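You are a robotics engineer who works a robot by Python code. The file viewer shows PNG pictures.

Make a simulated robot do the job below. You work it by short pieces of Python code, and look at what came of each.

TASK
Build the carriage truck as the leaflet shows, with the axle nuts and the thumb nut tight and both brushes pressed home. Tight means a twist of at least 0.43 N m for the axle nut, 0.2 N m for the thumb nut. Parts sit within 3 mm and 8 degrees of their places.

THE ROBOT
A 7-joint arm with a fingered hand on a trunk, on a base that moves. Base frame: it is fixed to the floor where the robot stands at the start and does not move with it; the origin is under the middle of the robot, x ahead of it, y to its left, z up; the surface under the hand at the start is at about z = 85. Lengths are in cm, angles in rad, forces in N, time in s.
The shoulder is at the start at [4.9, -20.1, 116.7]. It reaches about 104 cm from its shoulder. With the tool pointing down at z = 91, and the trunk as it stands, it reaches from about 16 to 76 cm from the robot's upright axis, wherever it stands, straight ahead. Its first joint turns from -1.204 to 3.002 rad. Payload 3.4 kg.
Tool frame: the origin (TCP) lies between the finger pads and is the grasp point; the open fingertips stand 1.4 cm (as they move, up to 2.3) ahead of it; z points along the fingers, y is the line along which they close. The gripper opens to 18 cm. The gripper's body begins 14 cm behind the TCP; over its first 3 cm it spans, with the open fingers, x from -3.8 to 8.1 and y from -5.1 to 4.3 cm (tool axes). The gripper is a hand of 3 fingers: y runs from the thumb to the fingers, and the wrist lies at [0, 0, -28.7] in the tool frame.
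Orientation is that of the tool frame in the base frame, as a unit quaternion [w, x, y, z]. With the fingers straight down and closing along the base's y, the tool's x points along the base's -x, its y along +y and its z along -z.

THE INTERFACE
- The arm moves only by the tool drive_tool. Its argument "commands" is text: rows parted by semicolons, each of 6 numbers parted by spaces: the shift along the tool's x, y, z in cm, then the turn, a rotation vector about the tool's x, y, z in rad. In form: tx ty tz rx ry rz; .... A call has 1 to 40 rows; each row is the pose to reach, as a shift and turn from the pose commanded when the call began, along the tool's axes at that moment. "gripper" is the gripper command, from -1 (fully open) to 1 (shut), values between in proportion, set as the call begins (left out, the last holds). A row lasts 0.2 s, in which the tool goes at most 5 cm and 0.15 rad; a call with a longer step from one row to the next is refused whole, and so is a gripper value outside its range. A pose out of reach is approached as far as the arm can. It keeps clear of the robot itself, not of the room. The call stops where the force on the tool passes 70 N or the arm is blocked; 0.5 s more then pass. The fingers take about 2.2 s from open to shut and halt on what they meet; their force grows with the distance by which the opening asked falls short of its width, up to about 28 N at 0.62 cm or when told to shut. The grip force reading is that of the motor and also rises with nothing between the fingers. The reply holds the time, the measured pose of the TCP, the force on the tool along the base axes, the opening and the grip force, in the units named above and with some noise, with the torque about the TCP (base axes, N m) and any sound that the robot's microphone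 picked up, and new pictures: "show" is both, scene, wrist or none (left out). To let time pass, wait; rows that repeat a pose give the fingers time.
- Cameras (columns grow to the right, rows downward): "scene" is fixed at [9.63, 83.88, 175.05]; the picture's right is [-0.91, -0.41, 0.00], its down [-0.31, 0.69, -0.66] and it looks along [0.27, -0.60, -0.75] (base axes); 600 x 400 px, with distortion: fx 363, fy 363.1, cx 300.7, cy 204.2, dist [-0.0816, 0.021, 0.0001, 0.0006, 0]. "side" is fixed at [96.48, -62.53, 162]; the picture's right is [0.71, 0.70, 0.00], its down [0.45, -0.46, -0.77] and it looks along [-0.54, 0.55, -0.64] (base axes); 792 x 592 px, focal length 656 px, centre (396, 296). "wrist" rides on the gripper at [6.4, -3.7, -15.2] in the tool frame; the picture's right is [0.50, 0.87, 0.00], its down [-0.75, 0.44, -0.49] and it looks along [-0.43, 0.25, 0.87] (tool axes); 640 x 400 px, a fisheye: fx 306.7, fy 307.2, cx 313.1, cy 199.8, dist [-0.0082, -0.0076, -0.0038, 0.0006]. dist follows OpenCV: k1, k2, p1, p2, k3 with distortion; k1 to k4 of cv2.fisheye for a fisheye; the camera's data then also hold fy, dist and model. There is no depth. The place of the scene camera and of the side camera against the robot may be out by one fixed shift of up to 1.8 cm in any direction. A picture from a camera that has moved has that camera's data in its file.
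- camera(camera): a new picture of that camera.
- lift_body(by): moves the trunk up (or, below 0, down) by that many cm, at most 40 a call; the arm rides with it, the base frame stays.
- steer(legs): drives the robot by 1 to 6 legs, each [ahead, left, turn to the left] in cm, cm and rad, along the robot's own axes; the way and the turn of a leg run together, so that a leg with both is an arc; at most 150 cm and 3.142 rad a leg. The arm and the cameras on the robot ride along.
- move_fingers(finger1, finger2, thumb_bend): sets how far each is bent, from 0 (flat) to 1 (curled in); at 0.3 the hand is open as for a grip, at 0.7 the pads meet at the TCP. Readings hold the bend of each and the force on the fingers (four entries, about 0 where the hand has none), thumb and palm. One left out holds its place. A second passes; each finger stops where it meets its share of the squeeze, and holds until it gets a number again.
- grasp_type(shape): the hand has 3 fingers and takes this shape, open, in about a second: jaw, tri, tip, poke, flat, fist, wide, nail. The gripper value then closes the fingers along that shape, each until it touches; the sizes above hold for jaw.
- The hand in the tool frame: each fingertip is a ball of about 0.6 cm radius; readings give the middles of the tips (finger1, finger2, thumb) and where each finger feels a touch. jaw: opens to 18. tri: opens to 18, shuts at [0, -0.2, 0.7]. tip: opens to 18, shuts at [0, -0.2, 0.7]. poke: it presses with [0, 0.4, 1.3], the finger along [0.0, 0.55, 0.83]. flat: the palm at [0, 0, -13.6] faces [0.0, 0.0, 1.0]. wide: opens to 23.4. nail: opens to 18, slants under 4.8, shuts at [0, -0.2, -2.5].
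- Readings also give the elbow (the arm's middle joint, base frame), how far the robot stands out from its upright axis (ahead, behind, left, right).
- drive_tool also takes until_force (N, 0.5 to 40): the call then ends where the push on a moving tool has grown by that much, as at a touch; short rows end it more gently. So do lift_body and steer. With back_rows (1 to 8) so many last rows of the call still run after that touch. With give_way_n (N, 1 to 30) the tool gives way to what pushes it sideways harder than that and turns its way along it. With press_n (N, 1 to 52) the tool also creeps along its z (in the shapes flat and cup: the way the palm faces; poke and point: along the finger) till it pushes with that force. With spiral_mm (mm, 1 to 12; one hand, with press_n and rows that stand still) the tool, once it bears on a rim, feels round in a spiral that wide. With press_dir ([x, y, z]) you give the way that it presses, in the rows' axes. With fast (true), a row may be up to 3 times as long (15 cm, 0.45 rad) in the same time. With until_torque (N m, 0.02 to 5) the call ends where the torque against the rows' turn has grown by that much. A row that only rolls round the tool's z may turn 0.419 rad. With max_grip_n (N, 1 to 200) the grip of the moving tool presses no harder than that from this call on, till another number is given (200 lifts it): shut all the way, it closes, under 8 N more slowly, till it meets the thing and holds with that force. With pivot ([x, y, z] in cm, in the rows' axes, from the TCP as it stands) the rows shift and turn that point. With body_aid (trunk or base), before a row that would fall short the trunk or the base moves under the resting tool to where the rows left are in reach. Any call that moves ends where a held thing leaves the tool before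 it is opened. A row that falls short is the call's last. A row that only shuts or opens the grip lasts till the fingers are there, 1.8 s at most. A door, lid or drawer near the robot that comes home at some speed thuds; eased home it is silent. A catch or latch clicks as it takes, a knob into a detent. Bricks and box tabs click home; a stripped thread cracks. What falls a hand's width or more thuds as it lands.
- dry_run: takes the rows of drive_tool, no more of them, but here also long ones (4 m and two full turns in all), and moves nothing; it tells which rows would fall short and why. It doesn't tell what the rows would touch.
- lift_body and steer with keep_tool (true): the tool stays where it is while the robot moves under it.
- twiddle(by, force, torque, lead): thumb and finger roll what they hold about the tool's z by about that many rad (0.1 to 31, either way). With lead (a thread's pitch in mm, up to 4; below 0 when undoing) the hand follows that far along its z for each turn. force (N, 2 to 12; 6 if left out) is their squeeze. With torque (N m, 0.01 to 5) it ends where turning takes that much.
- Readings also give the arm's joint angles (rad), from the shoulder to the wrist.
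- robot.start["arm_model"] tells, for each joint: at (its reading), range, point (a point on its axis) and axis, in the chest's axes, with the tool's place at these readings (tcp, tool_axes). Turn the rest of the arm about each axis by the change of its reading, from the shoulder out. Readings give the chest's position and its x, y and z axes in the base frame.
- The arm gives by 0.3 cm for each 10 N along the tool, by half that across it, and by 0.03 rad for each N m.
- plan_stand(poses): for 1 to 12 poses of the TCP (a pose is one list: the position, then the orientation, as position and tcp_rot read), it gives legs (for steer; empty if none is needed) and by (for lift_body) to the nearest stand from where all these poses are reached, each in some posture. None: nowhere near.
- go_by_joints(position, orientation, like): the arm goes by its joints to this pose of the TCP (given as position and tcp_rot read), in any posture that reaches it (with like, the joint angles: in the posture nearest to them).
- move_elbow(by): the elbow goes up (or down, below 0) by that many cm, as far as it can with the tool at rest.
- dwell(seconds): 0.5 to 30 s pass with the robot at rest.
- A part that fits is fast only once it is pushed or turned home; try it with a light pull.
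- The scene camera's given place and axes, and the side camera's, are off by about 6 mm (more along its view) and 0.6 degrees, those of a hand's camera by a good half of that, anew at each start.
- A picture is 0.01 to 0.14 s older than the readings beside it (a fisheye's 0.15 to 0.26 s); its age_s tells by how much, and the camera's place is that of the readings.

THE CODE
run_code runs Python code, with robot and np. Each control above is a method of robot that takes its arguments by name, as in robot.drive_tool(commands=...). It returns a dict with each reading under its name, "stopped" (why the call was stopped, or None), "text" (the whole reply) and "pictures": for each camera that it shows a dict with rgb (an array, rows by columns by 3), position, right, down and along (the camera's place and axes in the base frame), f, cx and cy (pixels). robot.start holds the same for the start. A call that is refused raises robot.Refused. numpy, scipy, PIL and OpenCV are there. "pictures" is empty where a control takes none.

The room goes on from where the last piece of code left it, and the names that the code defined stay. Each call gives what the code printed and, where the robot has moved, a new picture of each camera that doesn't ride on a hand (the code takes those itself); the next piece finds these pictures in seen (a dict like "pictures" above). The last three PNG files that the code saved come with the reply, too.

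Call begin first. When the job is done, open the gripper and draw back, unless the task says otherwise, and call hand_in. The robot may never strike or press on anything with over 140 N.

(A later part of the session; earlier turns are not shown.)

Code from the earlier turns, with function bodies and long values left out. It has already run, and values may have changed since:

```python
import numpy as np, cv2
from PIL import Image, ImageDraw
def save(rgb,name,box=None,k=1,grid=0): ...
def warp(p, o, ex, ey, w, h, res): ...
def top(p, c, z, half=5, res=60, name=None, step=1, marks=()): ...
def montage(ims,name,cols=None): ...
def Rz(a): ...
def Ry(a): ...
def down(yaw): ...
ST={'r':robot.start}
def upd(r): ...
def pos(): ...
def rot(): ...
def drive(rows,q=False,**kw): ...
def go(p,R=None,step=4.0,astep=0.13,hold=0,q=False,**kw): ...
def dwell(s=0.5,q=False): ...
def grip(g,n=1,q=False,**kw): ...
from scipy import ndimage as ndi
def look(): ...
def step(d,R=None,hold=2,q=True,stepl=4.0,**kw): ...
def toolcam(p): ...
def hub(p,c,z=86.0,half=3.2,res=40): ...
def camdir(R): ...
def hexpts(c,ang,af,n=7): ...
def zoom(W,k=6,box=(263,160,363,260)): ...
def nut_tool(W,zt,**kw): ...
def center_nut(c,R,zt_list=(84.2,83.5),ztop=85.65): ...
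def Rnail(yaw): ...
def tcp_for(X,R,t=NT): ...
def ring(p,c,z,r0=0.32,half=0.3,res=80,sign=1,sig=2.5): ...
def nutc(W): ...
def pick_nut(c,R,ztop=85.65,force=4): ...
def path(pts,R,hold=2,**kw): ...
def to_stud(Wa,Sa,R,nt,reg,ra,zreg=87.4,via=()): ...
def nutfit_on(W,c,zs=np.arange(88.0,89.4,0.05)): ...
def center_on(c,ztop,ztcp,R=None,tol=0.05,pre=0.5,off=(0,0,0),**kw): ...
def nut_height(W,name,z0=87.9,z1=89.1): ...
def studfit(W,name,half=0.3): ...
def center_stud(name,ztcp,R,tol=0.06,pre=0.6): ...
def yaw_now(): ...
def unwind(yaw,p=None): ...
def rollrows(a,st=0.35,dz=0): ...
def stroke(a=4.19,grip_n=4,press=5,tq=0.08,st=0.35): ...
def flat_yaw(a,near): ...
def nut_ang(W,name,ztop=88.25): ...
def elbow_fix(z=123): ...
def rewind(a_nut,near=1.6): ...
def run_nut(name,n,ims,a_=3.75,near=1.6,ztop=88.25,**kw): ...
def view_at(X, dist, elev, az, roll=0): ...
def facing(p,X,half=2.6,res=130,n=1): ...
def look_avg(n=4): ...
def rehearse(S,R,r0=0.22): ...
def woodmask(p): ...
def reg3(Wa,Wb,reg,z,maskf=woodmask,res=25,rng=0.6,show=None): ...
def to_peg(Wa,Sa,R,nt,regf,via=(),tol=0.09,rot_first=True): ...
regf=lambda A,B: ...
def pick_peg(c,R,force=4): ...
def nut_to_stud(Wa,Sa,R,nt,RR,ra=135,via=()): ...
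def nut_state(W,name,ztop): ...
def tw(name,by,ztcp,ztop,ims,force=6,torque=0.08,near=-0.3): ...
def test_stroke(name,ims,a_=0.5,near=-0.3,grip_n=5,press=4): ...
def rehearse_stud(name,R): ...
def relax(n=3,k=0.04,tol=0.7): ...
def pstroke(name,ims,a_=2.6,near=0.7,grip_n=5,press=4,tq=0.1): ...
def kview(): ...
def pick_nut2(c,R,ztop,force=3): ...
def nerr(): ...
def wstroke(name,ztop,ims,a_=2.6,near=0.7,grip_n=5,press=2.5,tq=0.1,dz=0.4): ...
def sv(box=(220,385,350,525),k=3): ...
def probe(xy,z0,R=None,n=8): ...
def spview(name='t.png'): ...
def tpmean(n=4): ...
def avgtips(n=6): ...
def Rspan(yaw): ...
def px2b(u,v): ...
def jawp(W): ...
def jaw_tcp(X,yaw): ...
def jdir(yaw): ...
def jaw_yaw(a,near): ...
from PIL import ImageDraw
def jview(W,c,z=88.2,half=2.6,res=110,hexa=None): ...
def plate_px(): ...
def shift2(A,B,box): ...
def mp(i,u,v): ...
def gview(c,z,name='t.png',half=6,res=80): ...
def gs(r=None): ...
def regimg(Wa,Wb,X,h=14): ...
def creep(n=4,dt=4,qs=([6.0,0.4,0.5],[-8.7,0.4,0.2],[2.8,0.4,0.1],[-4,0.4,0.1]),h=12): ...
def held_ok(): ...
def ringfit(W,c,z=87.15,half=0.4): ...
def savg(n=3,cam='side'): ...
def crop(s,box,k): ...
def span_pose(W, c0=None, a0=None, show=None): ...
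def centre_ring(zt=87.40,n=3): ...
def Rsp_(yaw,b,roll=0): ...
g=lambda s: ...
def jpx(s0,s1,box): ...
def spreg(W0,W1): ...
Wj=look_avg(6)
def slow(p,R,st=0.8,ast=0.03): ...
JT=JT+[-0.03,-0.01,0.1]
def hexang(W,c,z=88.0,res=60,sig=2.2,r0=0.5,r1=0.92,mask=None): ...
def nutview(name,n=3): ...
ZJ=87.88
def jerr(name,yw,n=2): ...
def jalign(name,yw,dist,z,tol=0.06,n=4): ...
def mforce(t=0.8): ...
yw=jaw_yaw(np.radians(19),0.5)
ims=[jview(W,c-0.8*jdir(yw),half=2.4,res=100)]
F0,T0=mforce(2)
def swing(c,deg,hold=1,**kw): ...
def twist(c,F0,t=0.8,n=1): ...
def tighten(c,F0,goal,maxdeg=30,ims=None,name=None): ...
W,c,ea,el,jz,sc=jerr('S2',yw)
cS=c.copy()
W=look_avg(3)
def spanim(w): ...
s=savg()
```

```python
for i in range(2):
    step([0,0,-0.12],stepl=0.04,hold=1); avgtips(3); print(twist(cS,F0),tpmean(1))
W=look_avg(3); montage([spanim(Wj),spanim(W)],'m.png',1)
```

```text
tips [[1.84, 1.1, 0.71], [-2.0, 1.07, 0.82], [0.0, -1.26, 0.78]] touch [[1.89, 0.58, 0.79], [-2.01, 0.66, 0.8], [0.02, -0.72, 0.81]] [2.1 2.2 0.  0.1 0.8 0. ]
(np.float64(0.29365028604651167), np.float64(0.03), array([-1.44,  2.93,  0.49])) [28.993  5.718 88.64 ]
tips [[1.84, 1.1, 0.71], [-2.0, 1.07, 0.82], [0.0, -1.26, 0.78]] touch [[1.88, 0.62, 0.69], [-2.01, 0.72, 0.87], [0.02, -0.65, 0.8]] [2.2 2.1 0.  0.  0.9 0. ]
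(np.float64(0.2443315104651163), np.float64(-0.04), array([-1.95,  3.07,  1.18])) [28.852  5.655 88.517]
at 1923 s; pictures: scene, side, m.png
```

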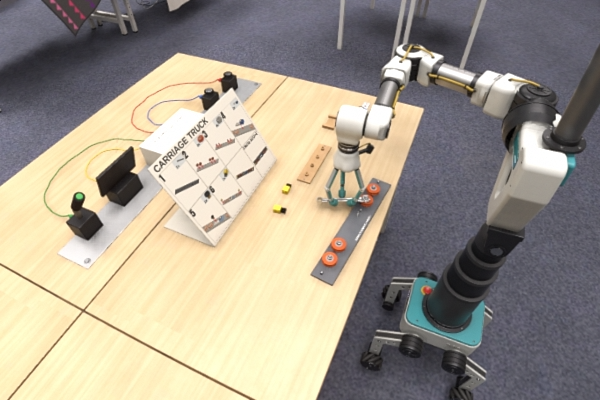

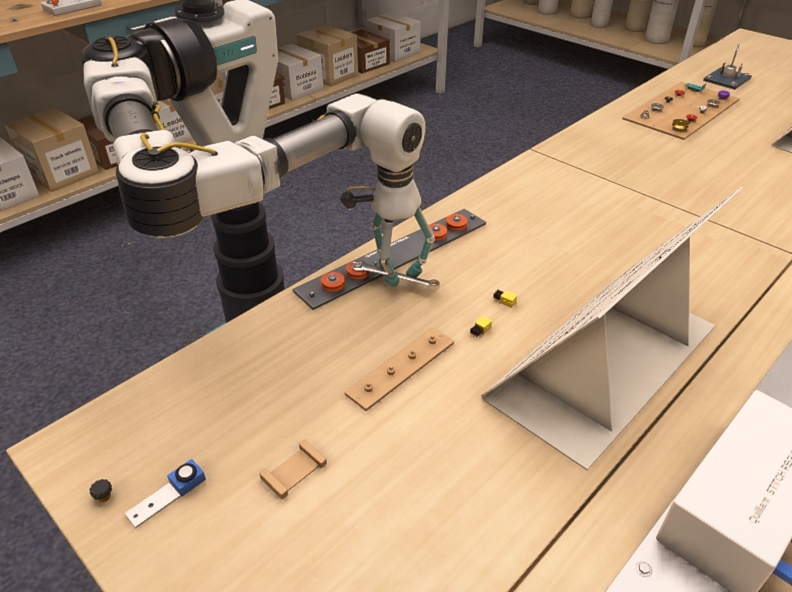

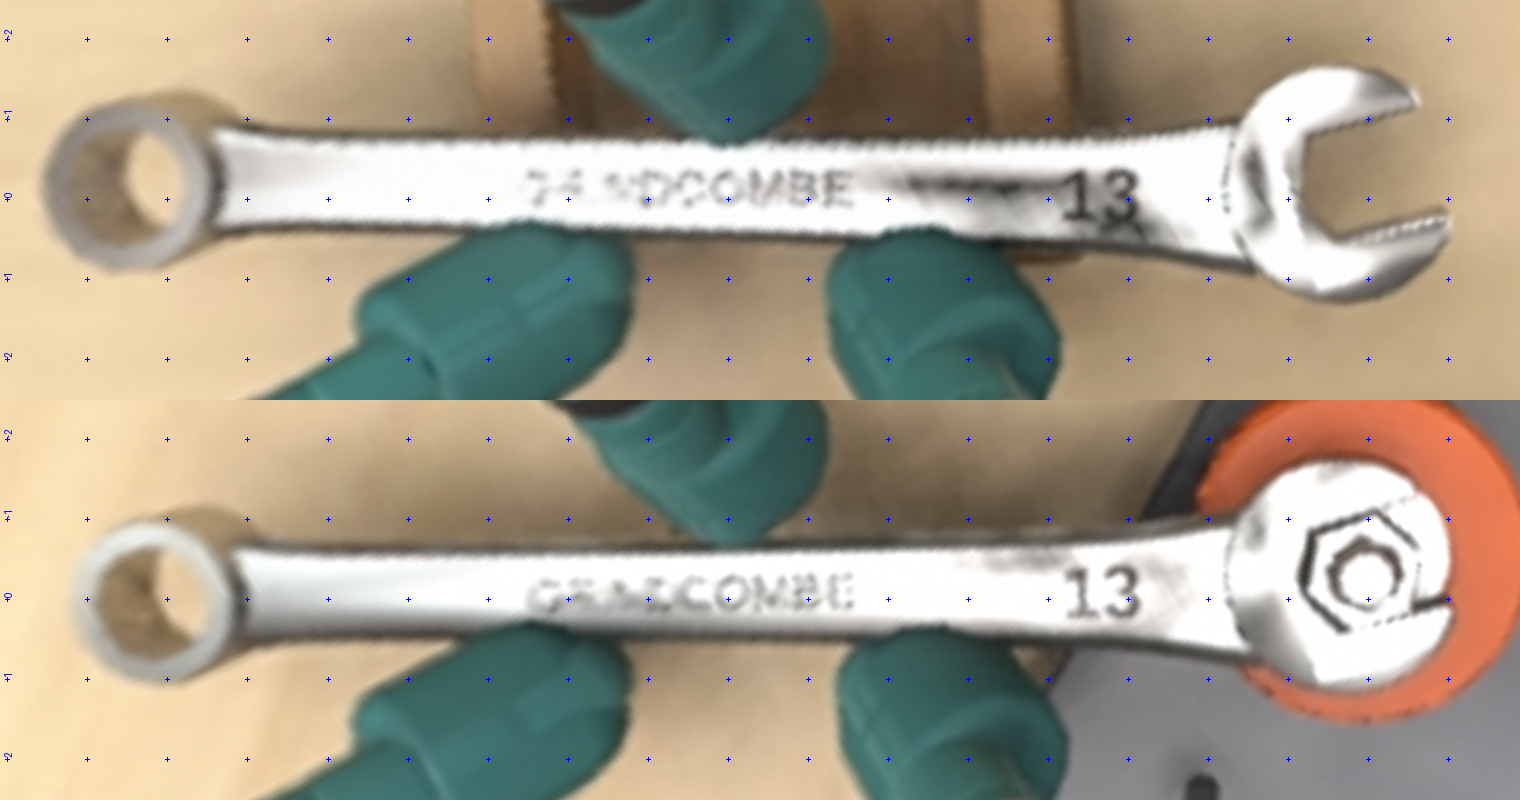

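```python
def swing(c,deg,hold=1,dz=0,**kw):
    a=-np.radians(deg); p=pos(); d=Rz(a)@(p-c)-(p-c); d[2]=dz
    R0=rot(); v=np.r_[R0.T@d,R0.T@np.array([0,0,a])]; n=max(1,int(np.ceil(abs(deg)/0.7)))
    return drive([v*(i+1)/n for i in range(n)]+[v]*hold,q=True,**kw)
def tighten(c,F0,goal,ztp,maxdeg=30):
    tot=0; tau=0; H=[]; zs=[pos()[2]]
    while tot<maxdeg:
        dg=1.5 if tau<goal-0.3 else 1.0
        r=swing(c,dg,dz=np.clip(0.4*(ztp-np.mean(zs[-2:])),-0.05,0.05)); tot+=dg; st=r['stopped']; heard=r.get('heard'); t1=r.get('touch') or [None]*3; z1=pos()[2]
        tau,tz,F=twist(c,F0); ff=ST['r']['finger forces']; tc=ST['r'].get('touch') or [None]*3; zs.append((z1+pos()[2])/2)
        tzs=[None if (a is None or b is None) else round((a[2]+b[2])/2,2) for a,b in zip(t1,tc)]
        tf=(ff[0]*6.05+ff[1]*9.95-ff[4]*8.0)/100
        H.append(tau); print(round(tot,1),'yaw',round(np.degrees(yaw_now()),1),'z',round(zs[-1],2),'tau',round(tau,3),'by fingers',round(tf,3),'F',F.round(1),'ff',[ff[i] for i in (0,1,4)],tzs,st,heard)
        if (len(H)>1 and min(H[-2:])>=goal-0.03 and tau>=goal) or st or max(ff)<0.8: break
        if any(t is not None and (t>1.02 or t<0.42) for t in tzs[:2]): print('near edge'); break
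    return tau,tot
tau,tot=tighten(cS,F0,0.55,88.6,maxdeg=18)
W=look_avg(2); montage([spanim(W)],'m.png',1)
```

```text
1.5 yaw 21.0 z 88.59 tau 0.34 by fingers 0.32 F [-0.6  3.9  0.6] ff [2.2, 3.0, 1.4] [0.77, 0.86, 0.78] None None
2.5 yaw 20.2 z 88.59 tau 0.373 by fingers 0.366 F [-0.6  4.7  0.6] ff [2.4, 3.1, 1.1] [0.79, 0.91, 0.79] None None
3.5 yaw 19.2 z 88.54 tau 0.328 by fingers 0.39 F [-1.7  3.6  1.9] ff [2.0, 2.7, 0.0] [1.15, 1.44, None] None None
near edge
at 1928 s; pictures: scene, side, m.png
```

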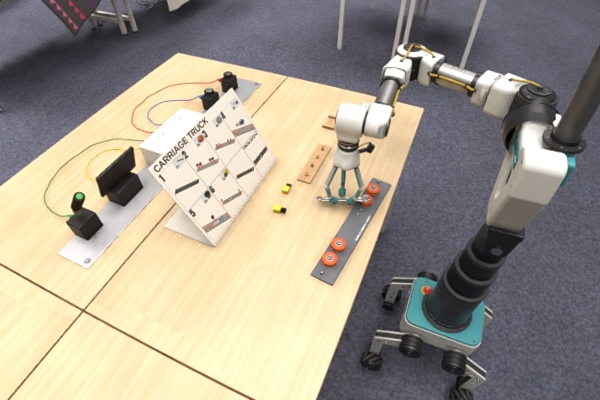

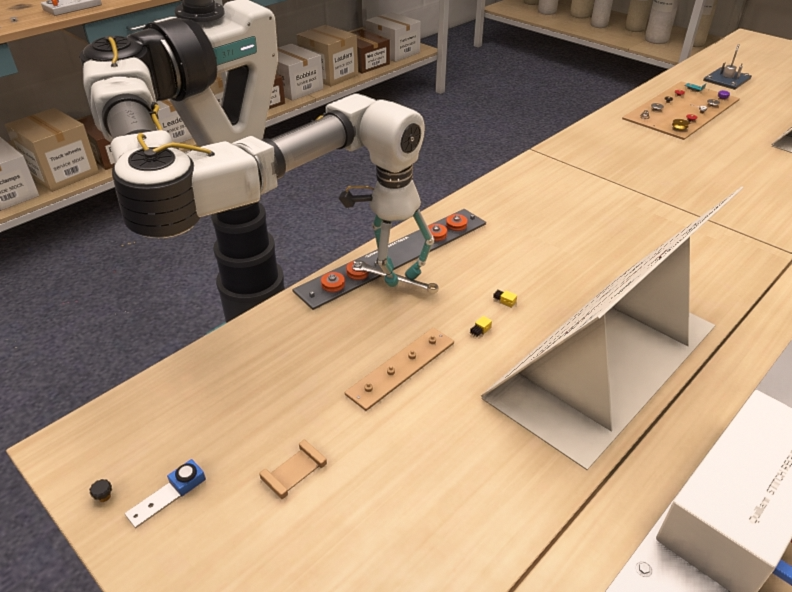

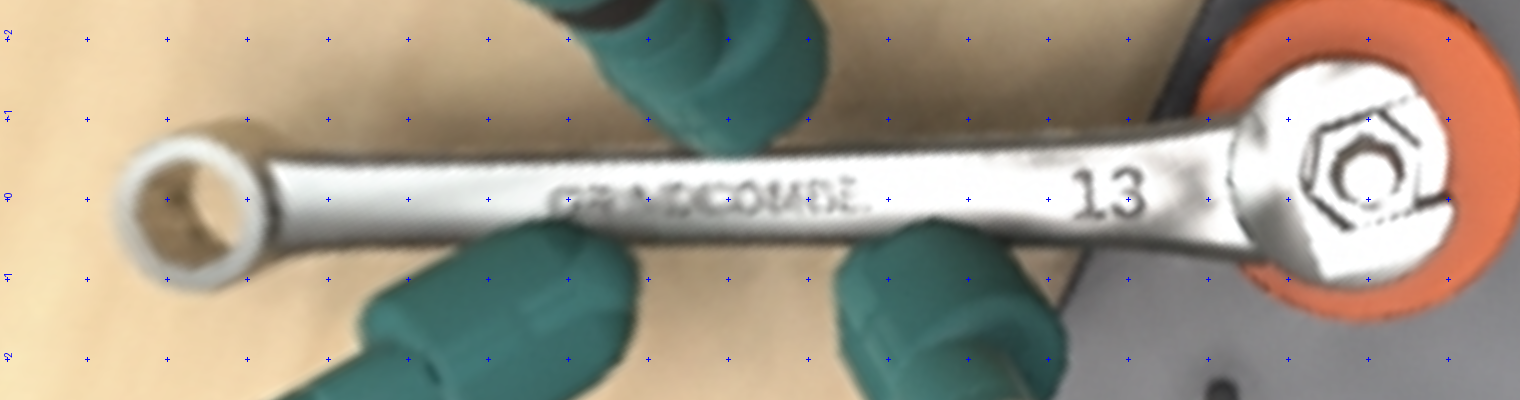

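```python
ims=[sv((335,250,455,305),5)]
r=step([0,0,-0.45],stepl=0.05,hold=1,until_force=3,q=False); gs(); ims.append(sv((335,250,455,305),5))
r=upd(robot.move_fingers(thumb_bend=0.63))
r=swing(cS,-5,dz=0.0); gs(); ims.append(sv((335,250,455,305),5))
r=upd(robot.move_fingers(finger1=0.61,finger2=0.61)); gs()
step([0,0,2.5],stepl=0.3); ims.append(sv((335,250,455,305),5))
montage(ims,'m.png',2)
W=look_avg(3); top(W,[29,4.5],86.6,half=10,res=50,name='t.png'); Wq=W
```

```text
t 1930.7 p [29.11, 5.15, 88.54] z [-0.017  0.042 -0.999] yaw 0.334 F [-1.3, 2.4, 1.6] T [0.04, 0.05, -0.01] gap 1.42 gf 2.4 ff [1.8, 2.3, 0.0, 0.1, 0.8, 0.0] stop stopped in row 10: the force on the tool changed by as much as was asked; the commanded pose now lies on the row's line, as far along as the tool got
  tips [[1.99, 1.14, 0.68], [-1.89, 1.1, 0.71], [-0.04, -1.16, 0.72]] ff [1.8, 2.3, 0.8] touch [[1.88, 0.69, 1.02], [-2.0, 0.73, 1.31], [-0.01, -0.66, 1.0]] [0.63, 0.63, 0.68]
  tips [[1.75, 1.11, 0.68], [-1.95, 0.95, 0.72], [-0.01, -2.19, 0.68]] ff [0.6, 0.1, 0.1] touch [[1.89, 0.55, 0.93], None, None] [0.63, 0.64, 0.63]
  tips [[2.26, 1.32, 0.8], [-2.25, 1.26, 0.65], [-0.01, -2.19, 0.68]] ff [0.0, 0.1, 0.0] touch None [0.61, 0.61, 0.63]
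at 1937 s; pictures: scene, side, m.png, t.png
```

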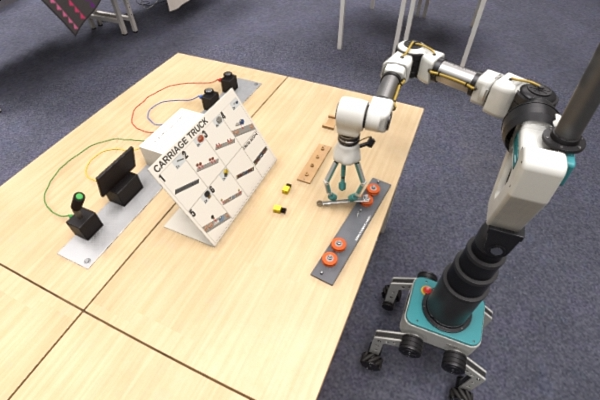

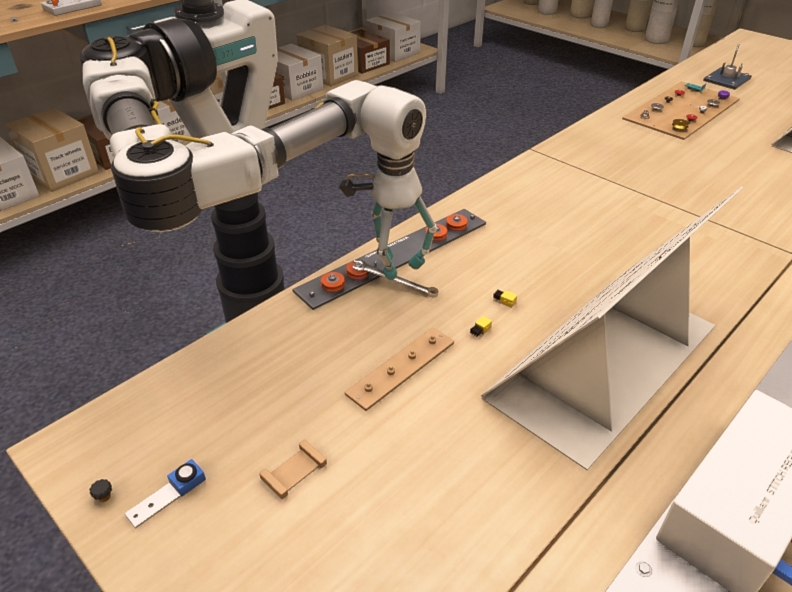

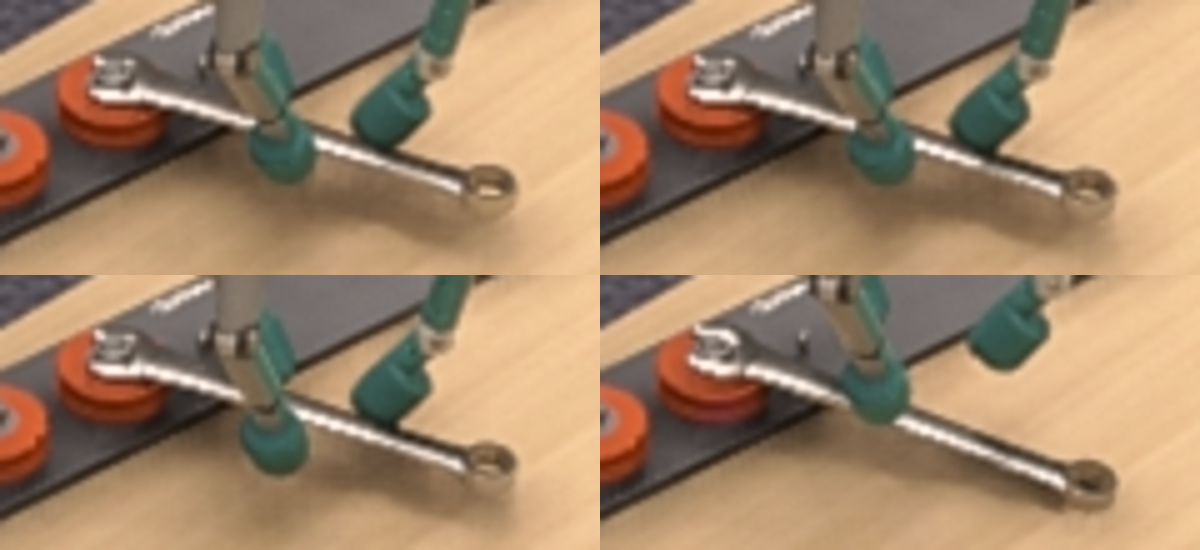

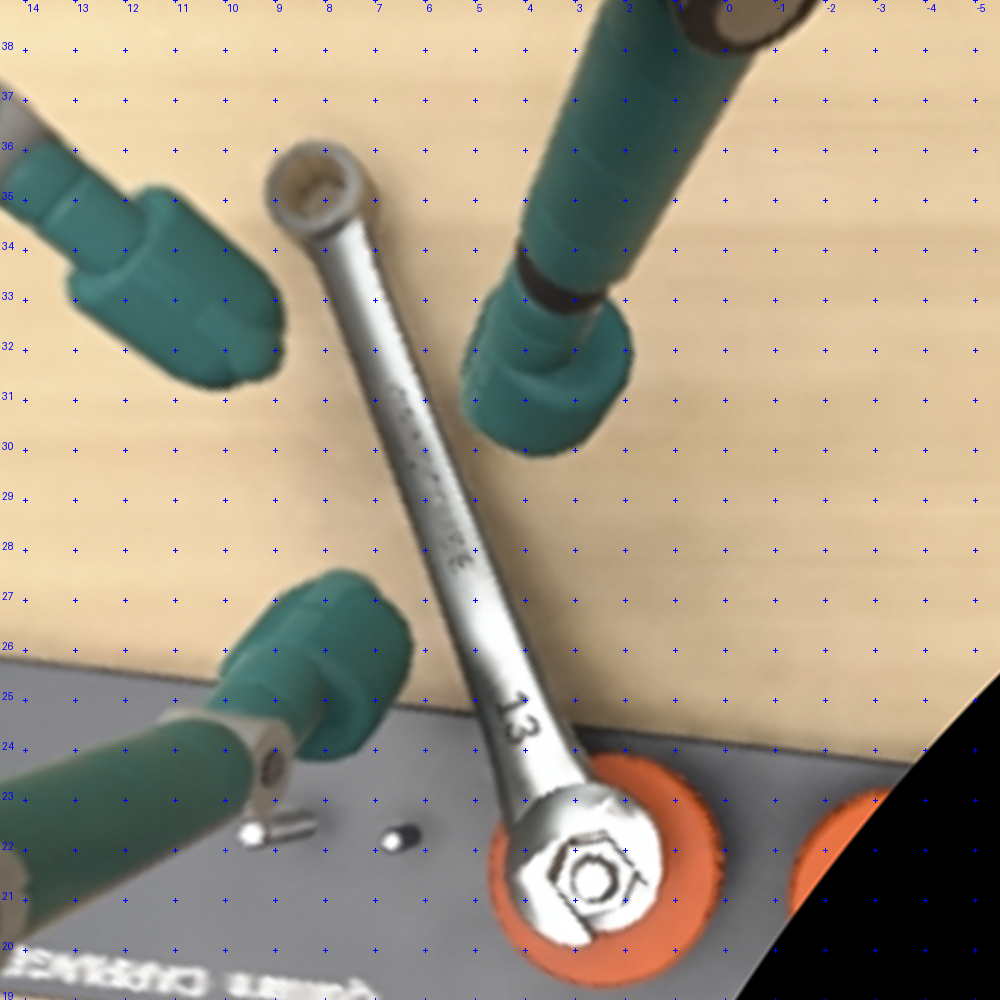

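```python
def ring_on_table(W,c,half=0.5):
    c1,s1_=ring(W,c,86.12,r0=1.04,half=half,res=60,sign=1,sig=2.5); c2,s2_=ring(W,c,86.12,r0=1.04,half=half,res=60,sign=-1,sig=2.5)
    return (c1,s1_) if s1_>s2_ else (c2,s2_)
def over_ring(cS,h):
    cr=np.array([cS[0]+15.12*np.cos(h),cS[1]+15.12*np.sin(h),86.12]); R=down(h-np.radians(30))
    go([cr[0],cr[1],max(pos()[2],90)],R,gripper=0.6,max_grip_n=7,q=True,step=2); go([cr[0],cr[1],88.3],R,hold=2,q=True,step=1)
    W=look_avg(3); c,sc=ring_on_table(W,cr); print(cr,c,sc)
    return W,c,top(W,cr,86.12,half=3,res=100,marks=[(c[0],c[1],1.04)])
W,cr,im=over_ring(cS,np.radians(24.4)); im.save('t.png')
```

```text
[35.543  8.484 86.12 ] [35.593  8.534 86.12 ] 0.15404183384159917
at 1939 s; pictures: scene, side, t.png
```

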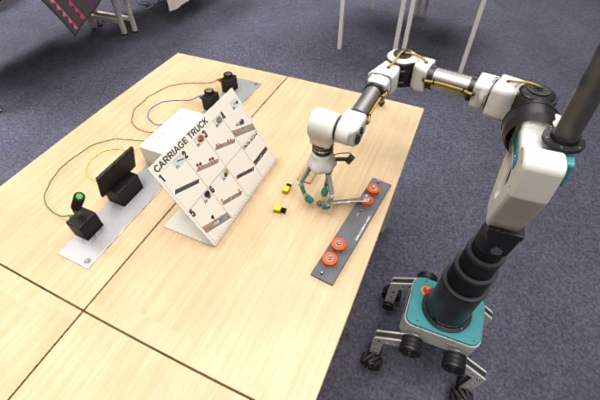

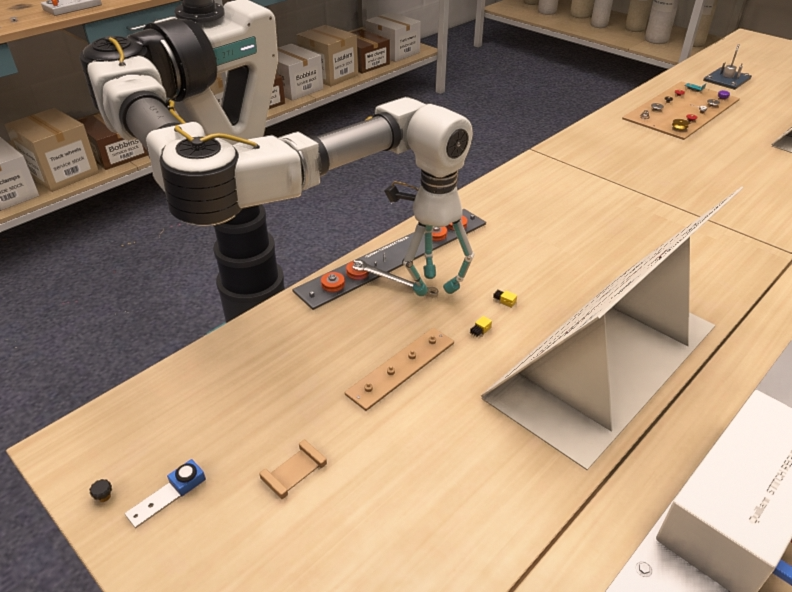

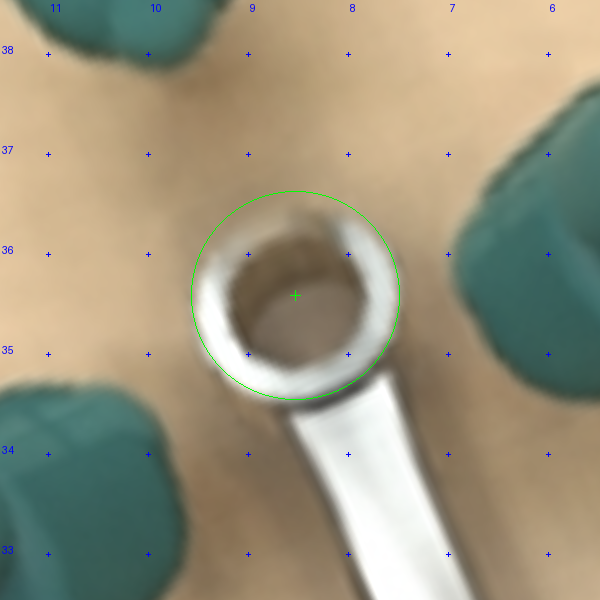

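```python
def take_ring(cS,cr):
    u=(cr-cS); u[2]=0; u/=np.linalg.norm(u)
    for zt in (87.1,86.55,86.55):
        W=look_avg(2); c,sc=ring_on_table(W,cr,half=0.3); e=c-u*0.09-W['TP']; e[2]=zt-W['TP'][2]; print('  ring',c.round(2),round(sc,2),e.round(2))
        if zt<87 and np.linalg.norm(e)<0.08: break
        step(e,stepl=0.25,until_force=2.5)
    r=drive([np.zeros(6)]*8,gripper=1,max_grip_n=7,q=True); gs(); z0=tpmean(1)[2]
    r=step(u*0.1+[0,0,2.25],stepl=0.12,until_force=3,q=False); gs()
    return u
u=take_ring(cS,cr)
F,T=mforce(1.5); print(F,T)
W=look_avg(2); s=savg(); montage([crop(s,(335,245,455,305),7),zoom(W,2,(213,20,413,230))],'m.png')
```

```text
ring [35.58  8.53 86.12] 0.15 [-0.03 -0.12 -1.17]
  ring [35.59  8.52 86.12] 0.17 [ 0.13 -0.01 -0.57]
  ring [35.56  8.43 86.12] 0.18 [ 0.05 -0.17  0.02]
  tips [[1.15, 0.7, 0.71], [-1.41, 0.75, 0.75], [-0.04, -1.43, 0.62]] ff [6.0, 6.5, 5.6] touch [[0.88, 0.53, 0.67], [-1.07, 0.62, 0.66], [-0.08, -1.02, 0.7]] [0.67, 0.66, 0.66]
t 1950.0 p [35.7, 8.48, 88.7] z [-0.    -0.002 -1.   ] yaw -0.102 F [0.1, -0.1, -0.7] T [0.02, -0.06, -0.02] gap 1.84 gf 5.3 ff [4.0, 5.1, 0.1, 0.0, 3.7, 0.0] stop None
  tips [[1.25, 0.75, 0.66], [-1.41, 0.75, 0.75], [0.06, -1.41, 0.63]] ff [4.0, 5.1, 3.7] touch [[0.81, 0.56, 0.67], [-1.03, 0.57, 0.69], [-0.11, -0.97, 0.72]] [0.66, 0.66, 0.66]
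[-0.23  0.05 -0.53] [ 0.02 -0.04 -0.02]
at 1952 s; pictures: scene, side, m.png
```

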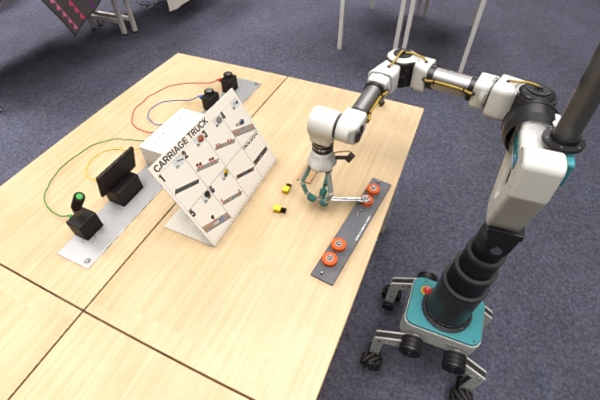

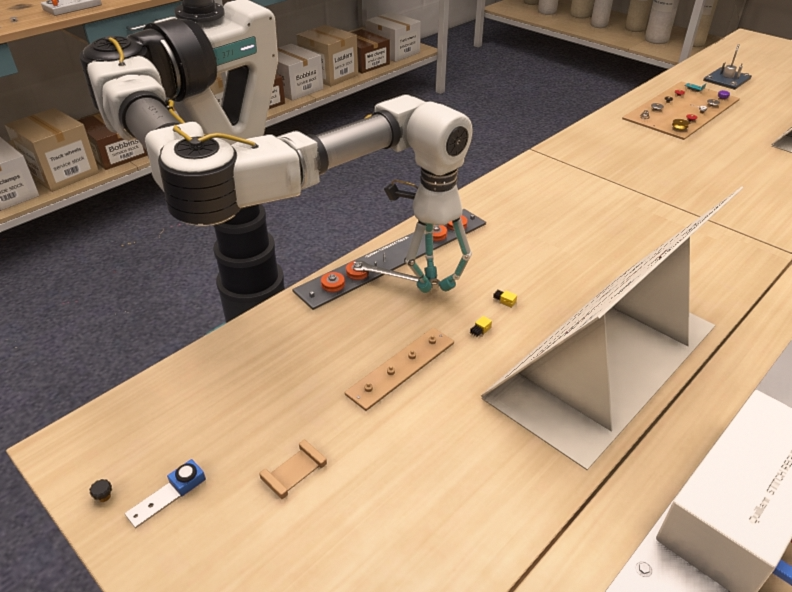

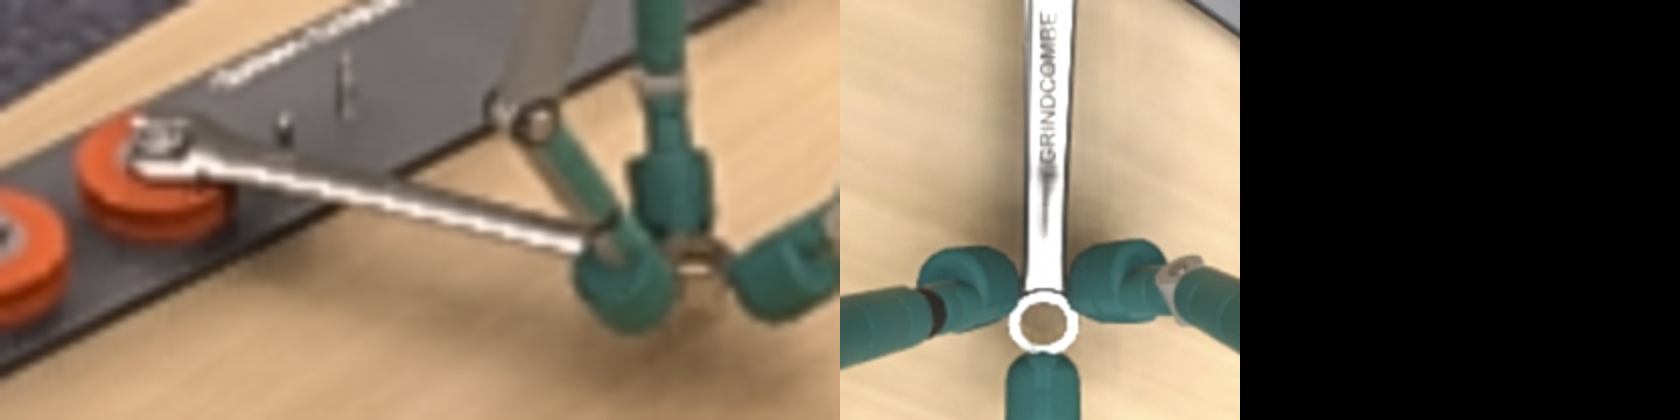

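```python
FB=np.array([0,0.05,0.])
def tighten2(c,goal,ztp,maxdeg=25):
    tot=0; tau=0; H=[]; zs=[pos()[2]]
    while tot<maxdeg:
        dg=1.4 if tau<goal-0.3 else 0.9
        a=-np.radians(dg); p=pos(); d=Rz(a)@(p-c)-(p-c); d[2]=np.clip(0.3*(ztp-np.mean(zs[-2:])),-0.05,0.05)
        u=(p-c); u[2]=0; u/=np.linalg.norm(u)
        if H: d+=u*np.clip(0.02*(Fl@u-0.8),-0.04,0.04)
        R0=rot(); v=np.r_[R0.T@d,R0.T@np.array([0,0,a])]
        r=drive([v/3,v*2/3,v,v],q=True); tot+=dg; st=r['stopped']; heard=r.get('heard')
        tau,tz,Fl=twist(c,FB,t=0.6,n=2 if tau<goal-0.2 else 3); ff=ST['r']['finger forces']; tc=ST['r'].get('touch') or [None]*3; zs.append(pos()[2])
        H.append(tau); print(round(tot,1),'h',round(np.degrees(np.arctan2(*(pos()-c)[1::-1])),1),'z',round(zs[-1],2),'tau',round(tau,3),'Tz',round(tz,2),'Fr',round(Fl@u,1),'F',Fl.round(1),'ff',[ff[i] for i in (0,1,4)],[None if t is None else t[2] for t in tc],st,heard)
        if (len(H)>1 and np.mean(H[-2:])>=goal-0.02) or tau>goal+0.1 or st or max(ff)<1.5: break
    return H
H=tighten2(cS,0.6,88.65,maxdeg=22)
W=look_avg(2); s=savg(); montage([crop(s,(335,245,455,315),7),zoom(W,2,(213,20,413,230))],'m.png')
```

```text
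1.4 h 22.2 z 88.67 tau 0.058 Tz -0.01 Fr -0.3 F [-0.4  0.3 -0.5] ff [4.5, 5.0, 3.6] [0.67, 0.7, 0.78] None None
2.8 h 21.5 z 88.89 tau 0.284 Tz 0.0 Fr 0.1 F [-0.6  1.8 -0.6] ff [5.6, 5.3, 3.3] [0.66, 0.64, 0.59] None None
4.2 h 20.0 z 88.55 tau 0.366 Tz -0.0 Fr -0.6 F [-1.5  2.  -0.5] ff [8.3, 6.4, 3.0] [0.81, 0.75, 0.57] None None
5.1 h 19.1 z 88.67 tau 0.446 Tz -0.02 Fr 1.0 F [-0.1  3.2 -0.1] ff [8.4, 7.2, 1.5] [0.78, 0.71, 0.61] None None
6.0 h 18.0 z 88.89 tau 0.373 Tz -0.01 Fr -0.0 F [-0.9  2.4 -0.3] ff [8.7, 6.5, 1.8] [0.84, 0.74, 0.55] None None
6.9 h 17.6 z 88.76 tau 0.466 Tz 0.0 Fr 0.7 F [-0.3  3.1 -0.3] ff [8.6, 6.6, 1.5] [0.79, 0.66, 0.56] None None
7.8 h 16.1 z 88.6 tau 0.505 Tz -0.01 Fr -0.4 F [-1.4  3.1 -0.3] ff [9.1, 6.2, 1.6] [0.8, 0.66, 0.61] None None
8.7 h 15.7 z 88.7 tau 0.534 Tz -0.03 Fr 0.5 F [-0.5  3.7 -0.3] ff [8.9, 6.4, 1.4] [0.78, 0.64, 0.57] None None
9.6 h 15.1 z 88.66 tau 0.55 Tz -0.01 Fr 1.1 F [-0.   3.9 -0.1] ff [8.6, 6.3, 1.4] [0.72, 0.7, 0.61] None None
10.5 h 14.1 z 88.78 tau 0.573 Tz -0.04 Fr 1.0 F [-0.1  4.2 -0.3] ff [8.7, 6.5, 1.4] [0.8, 0.65, 0.62] None None
11.4 h 13.4 z 88.64 tau 0.59 Tz -0.01 Fr -0.3 F [-1.3  3.8 -0.3] ff [9.2, 5.9, 1.6] [0.75, 0.68, 0.59] None None
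at 1979 s; pictures: scene, side, m.png
```

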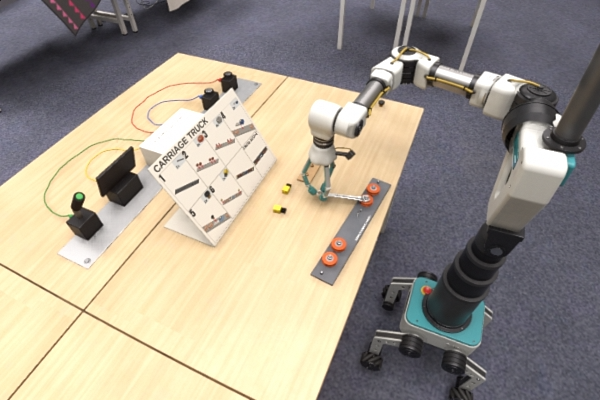

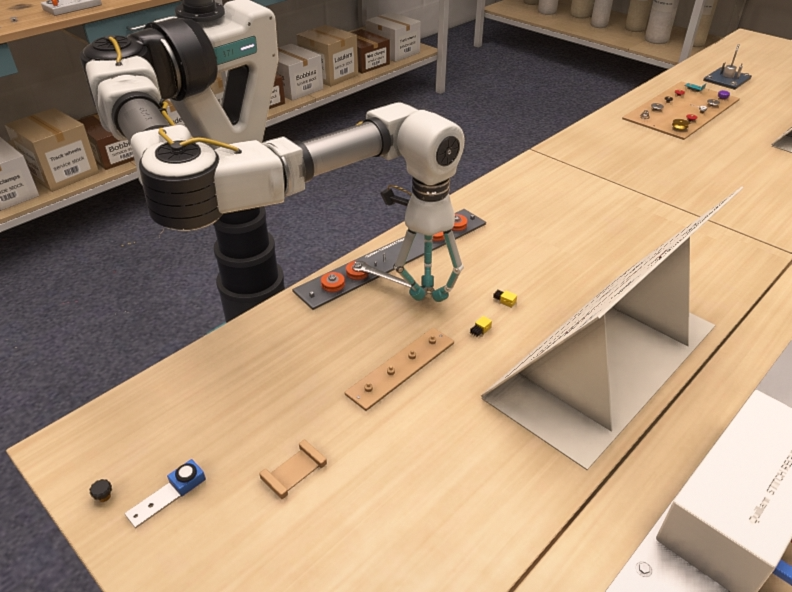

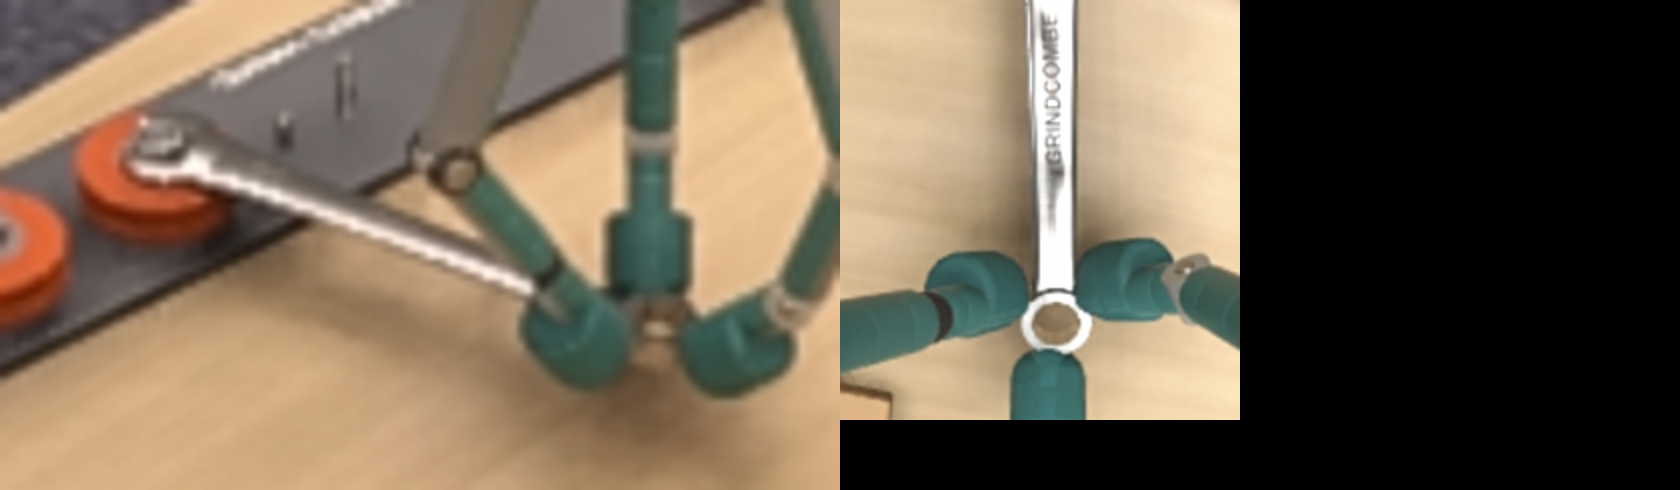

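```python
TAU={'S2':H[-2:]}
def lay_ring(cS,back=4.0):
    swing(cS,-back,hold=2); print('after easing',twist(cS,FB))
    u=pos()-cS; u[2]=0; u/=np.linalg.norm(u)
    r=step(-u*0.12+[0,0,86.58-tpmean(1)[2]],stepl=0.12,until_force=2.5,q=False)
    h=np.arctan2(*(tpmean(1)-cS)[1::-1])
    grip(0.6,q=True); step([0,0,3.2],stepl=0.5); return h
SL=0.153
def shank_fit(W,cS,h):
    u=np.array([np.cos(h)*np.cos(SL),np.sin(h)*np.cos(SL),-np.sin(SL)]); v=np.array([-np.sin(h),np.cos(h),0]); res=50
    O=np.array([cS[0],cS[1],86.73+8.0*np.sin(SL)+0.12])
    I=warp(W,O+u*4.5-v*1.6,u,v,8.0,3.2,res); G=np.abs(ndi.gaussian_filter(np.log(I.astype(np.float32).mean(2)+30),(1.5,3),order=(1,0)))
    S=np.arange(I.shape[1])/res+4.5; cols=np.arange(I.shape[1]); w=np.interp(15.2-S,[2.2,5,8.5,11],[0.54,0.56,0.62,0.68]); best=(-1,)
    for o in np.arange(-0.8,0.8,0.01):
        for da in np.radians(np.arange(-4,4,0.2)):
            m=o+(S-8)*np.tan(da); sc=sum(np.sqrt(G[np.clip(np.rint((m+k*w+1.6)*res).astype(int),0,G.shape[0]-1),cols]).mean() for k in (-1,1))
            if sc>best[0]: best=(sc,o,da)
    sc,o,da=best; im=Image.fromarray(I).resize((800,320)); d=ImageDraw.Draw(im)
    for s_,w_ in zip(S[::25],w[::25]):
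        for k in (-1,1): x,y=(s_-4.5)*100,(o+(s_-8)*np.tan(da)+k*w_+1.6)*100; d.ellipse([x-2,y-2,x+2,y+2],fill=(255,0,0))
    Gp=O+u*8.0+v*o-[0,0,0.12]; print('  shank off',round(o,2),'da',round(np.degrees(da),1),Gp.round(2))
    return Gp,h+da,im
def Rslope(h): return down(h)@Ry(SL)
h=lay_ring(cS); print(np.degrees(h))
Rg=Rslope(h); print(Rg[:,0])
Gp=np.array([cS[0]+7.9*np.cos(h),cS[1]+7.9*np.sin(h),86.73])
go(Gp+[0,0,3.6],Rg,hold=2,step=1.5,q=True)
W=look_avg(3); Gp,h,im=shank_fit(W,cS,h); c,sc=studfit(W,'S2'); print(c,hexang(W,c))
montage([im,jview(W,c,half=2.4,res=100)],'m.png')
```

```text
after easing (np.float64(-0.013619551162790688), np.float64(-0.03), array([ 0.58,  0.28, -0.67]))
t 1985.6 p [36.06, 6.43, 86.62] z [-0.004  0.002 -1.   ] yaw -0.229 F [1.8, 1.4, -0.1] T [-0.01, 0.07, -0.04] gap 1.79 gf 5.0 ff [6.4, 6.1, 0.0, 0.1, 2.0, 0.0] stop None
16.602472362255
[-0.947 -0.282  0.152]
  shank off 0.25 da -0.4 [29.28  4.74 86.73]
[21.761  2.063 88.7  ] (np.float32(3.510928), np.float32(0.38340715))
at 1990 s; pictures: scene, side, m.png
```

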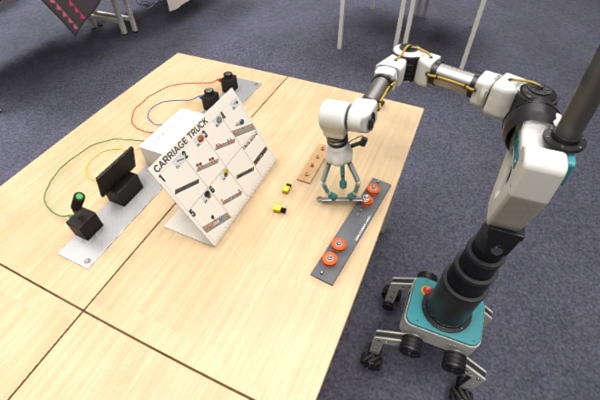

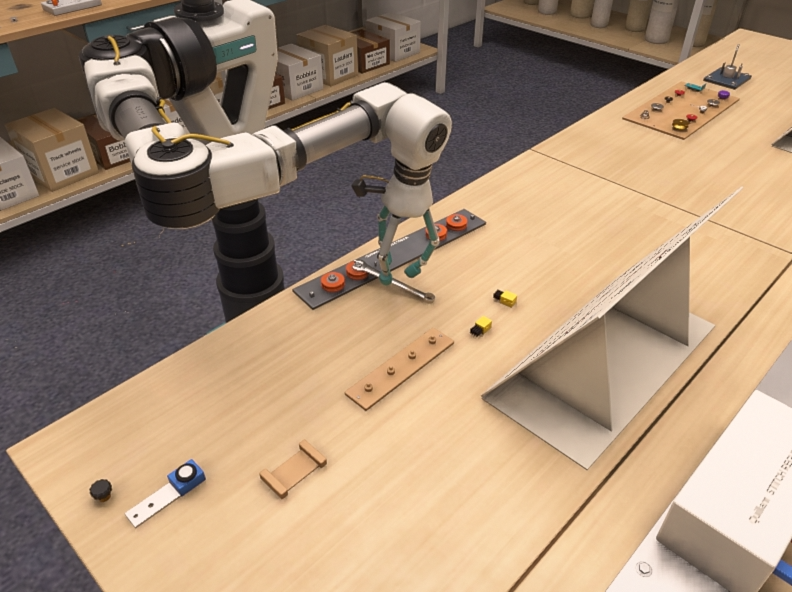

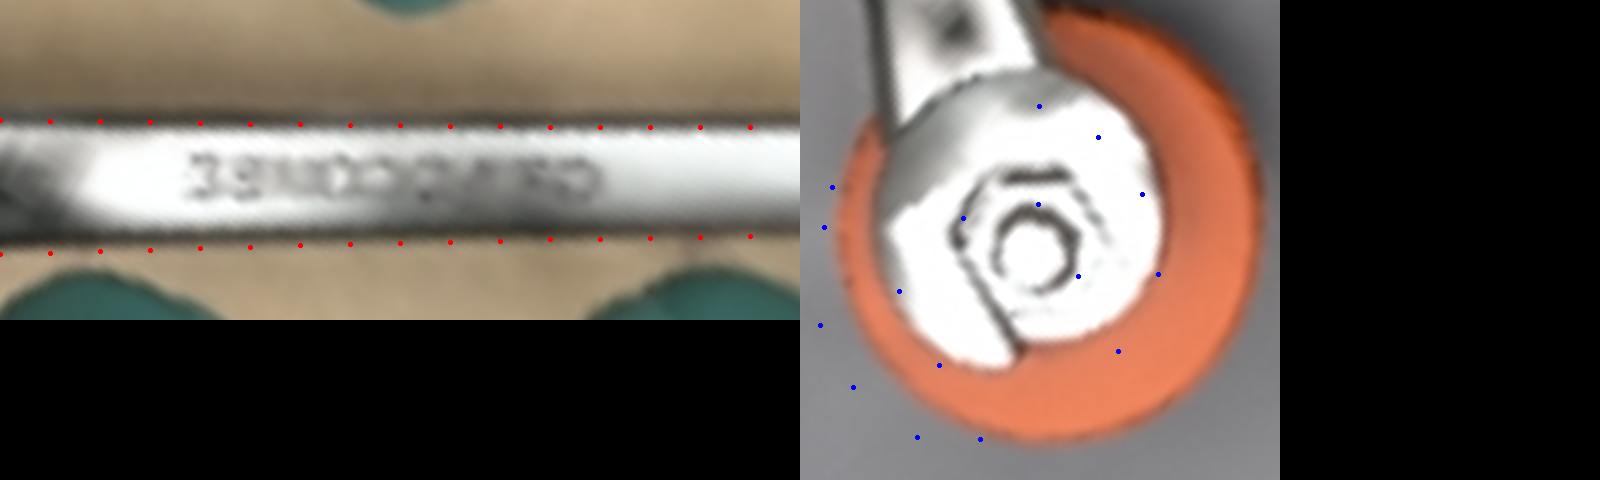

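```python
def probe_shank(Gp,Rg):
    grip(0.9,q=True,max_grip_n=6)
    go(Gp+Rg@np.array([0,-0.55,-2.0]),Rg,hold=2,q=True,step=0.6)
    r=drive([np.zeros(6)]*8,press_n=2.2,q=True); L=[]; T=[]
    for i in range(3):
        r=dwell(0.5,q=True); W=look(); L.append((Rg.T@(W['TP']-Gp))[2]); T+= [t[2] for t in (r.get('touch') or [])[:2] if t is not None]
        print('  ',r['mean force'],[r['finger forces'][i] for i in (0,1,4)],r.get('touch'))
    zt=np.mean(L); print('  TCP at touch (tool z from mid-plane)',round(zt,2),'touch z',np.mean(T).round(2))
    step(Rg@np.array([0,0,-0.8]),stepl=0.3); return zt
def mid_grip(Gp,Rg,zt,dep=0.88):
    r=upd(robot.move_fingers(finger1=0.638,finger2=0.638,thumb_bend=0.62))
    pg=Gp+Rg@np.array([0,0.33,zt+dep])
    step(pg+Rg@np.array([0,0,-1.2])-tpmean(1),Rg,stepl=0.3)
    for it in range(5):
        e=Rg.T@(pg-tpmean(1)); print('  err',e.round(2))
        if abs(e[2])<0.045 and abs(e[1])<0.12: break
        step(Rg@(e*[0.5,0.8,1.0 if it else 0.92]),stepl=0.12,until_force=2)
    return pg
Gp=Gp+0.04*np.array([np.sin(h),-np.cos(h),0]); h=np.radians(17.5); Rg=Rslope(h)
zt=probe_shank(Gp,Rg)
pg=mid_grip(Gp,Rg,zt); gs()
W=look_avg(2); spanim(W).save('m.png')
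```

```text
[0.41, 0.25, 2.99] [2.4, 1.1, 0.1] [[0.89, 0.51, 1.41], [-0.86, 0.53, 1.38], None]
   [-0.12, -0.19, 3.36] [2.0, 1.5, 0.1] [[0.87, 0.57, 1.54], [-0.88, 0.45, 1.45], None]
   [-0.14, -0.35, 3.47] [3.2, 0.4, 0.0] [[0.91, 0.48, 1.56], [-0.96, 0.59, 1.52], None]
  TCP at touch (tool z from mid-plane) -1.65 touch z 1.48
  err [ 0.01 -0.01  1.36]
  err [0.09 0.04 0.03]
  tips [[1.88, 1.13, 0.79], [-1.88, 1.07, 0.82], [0.12, -2.51, 0.68]] ff [0.0, 0.1, 0.1] touch None [0.63, 0.63, 0.62]
at 2003 s; pictures: scene, side, m.png
```

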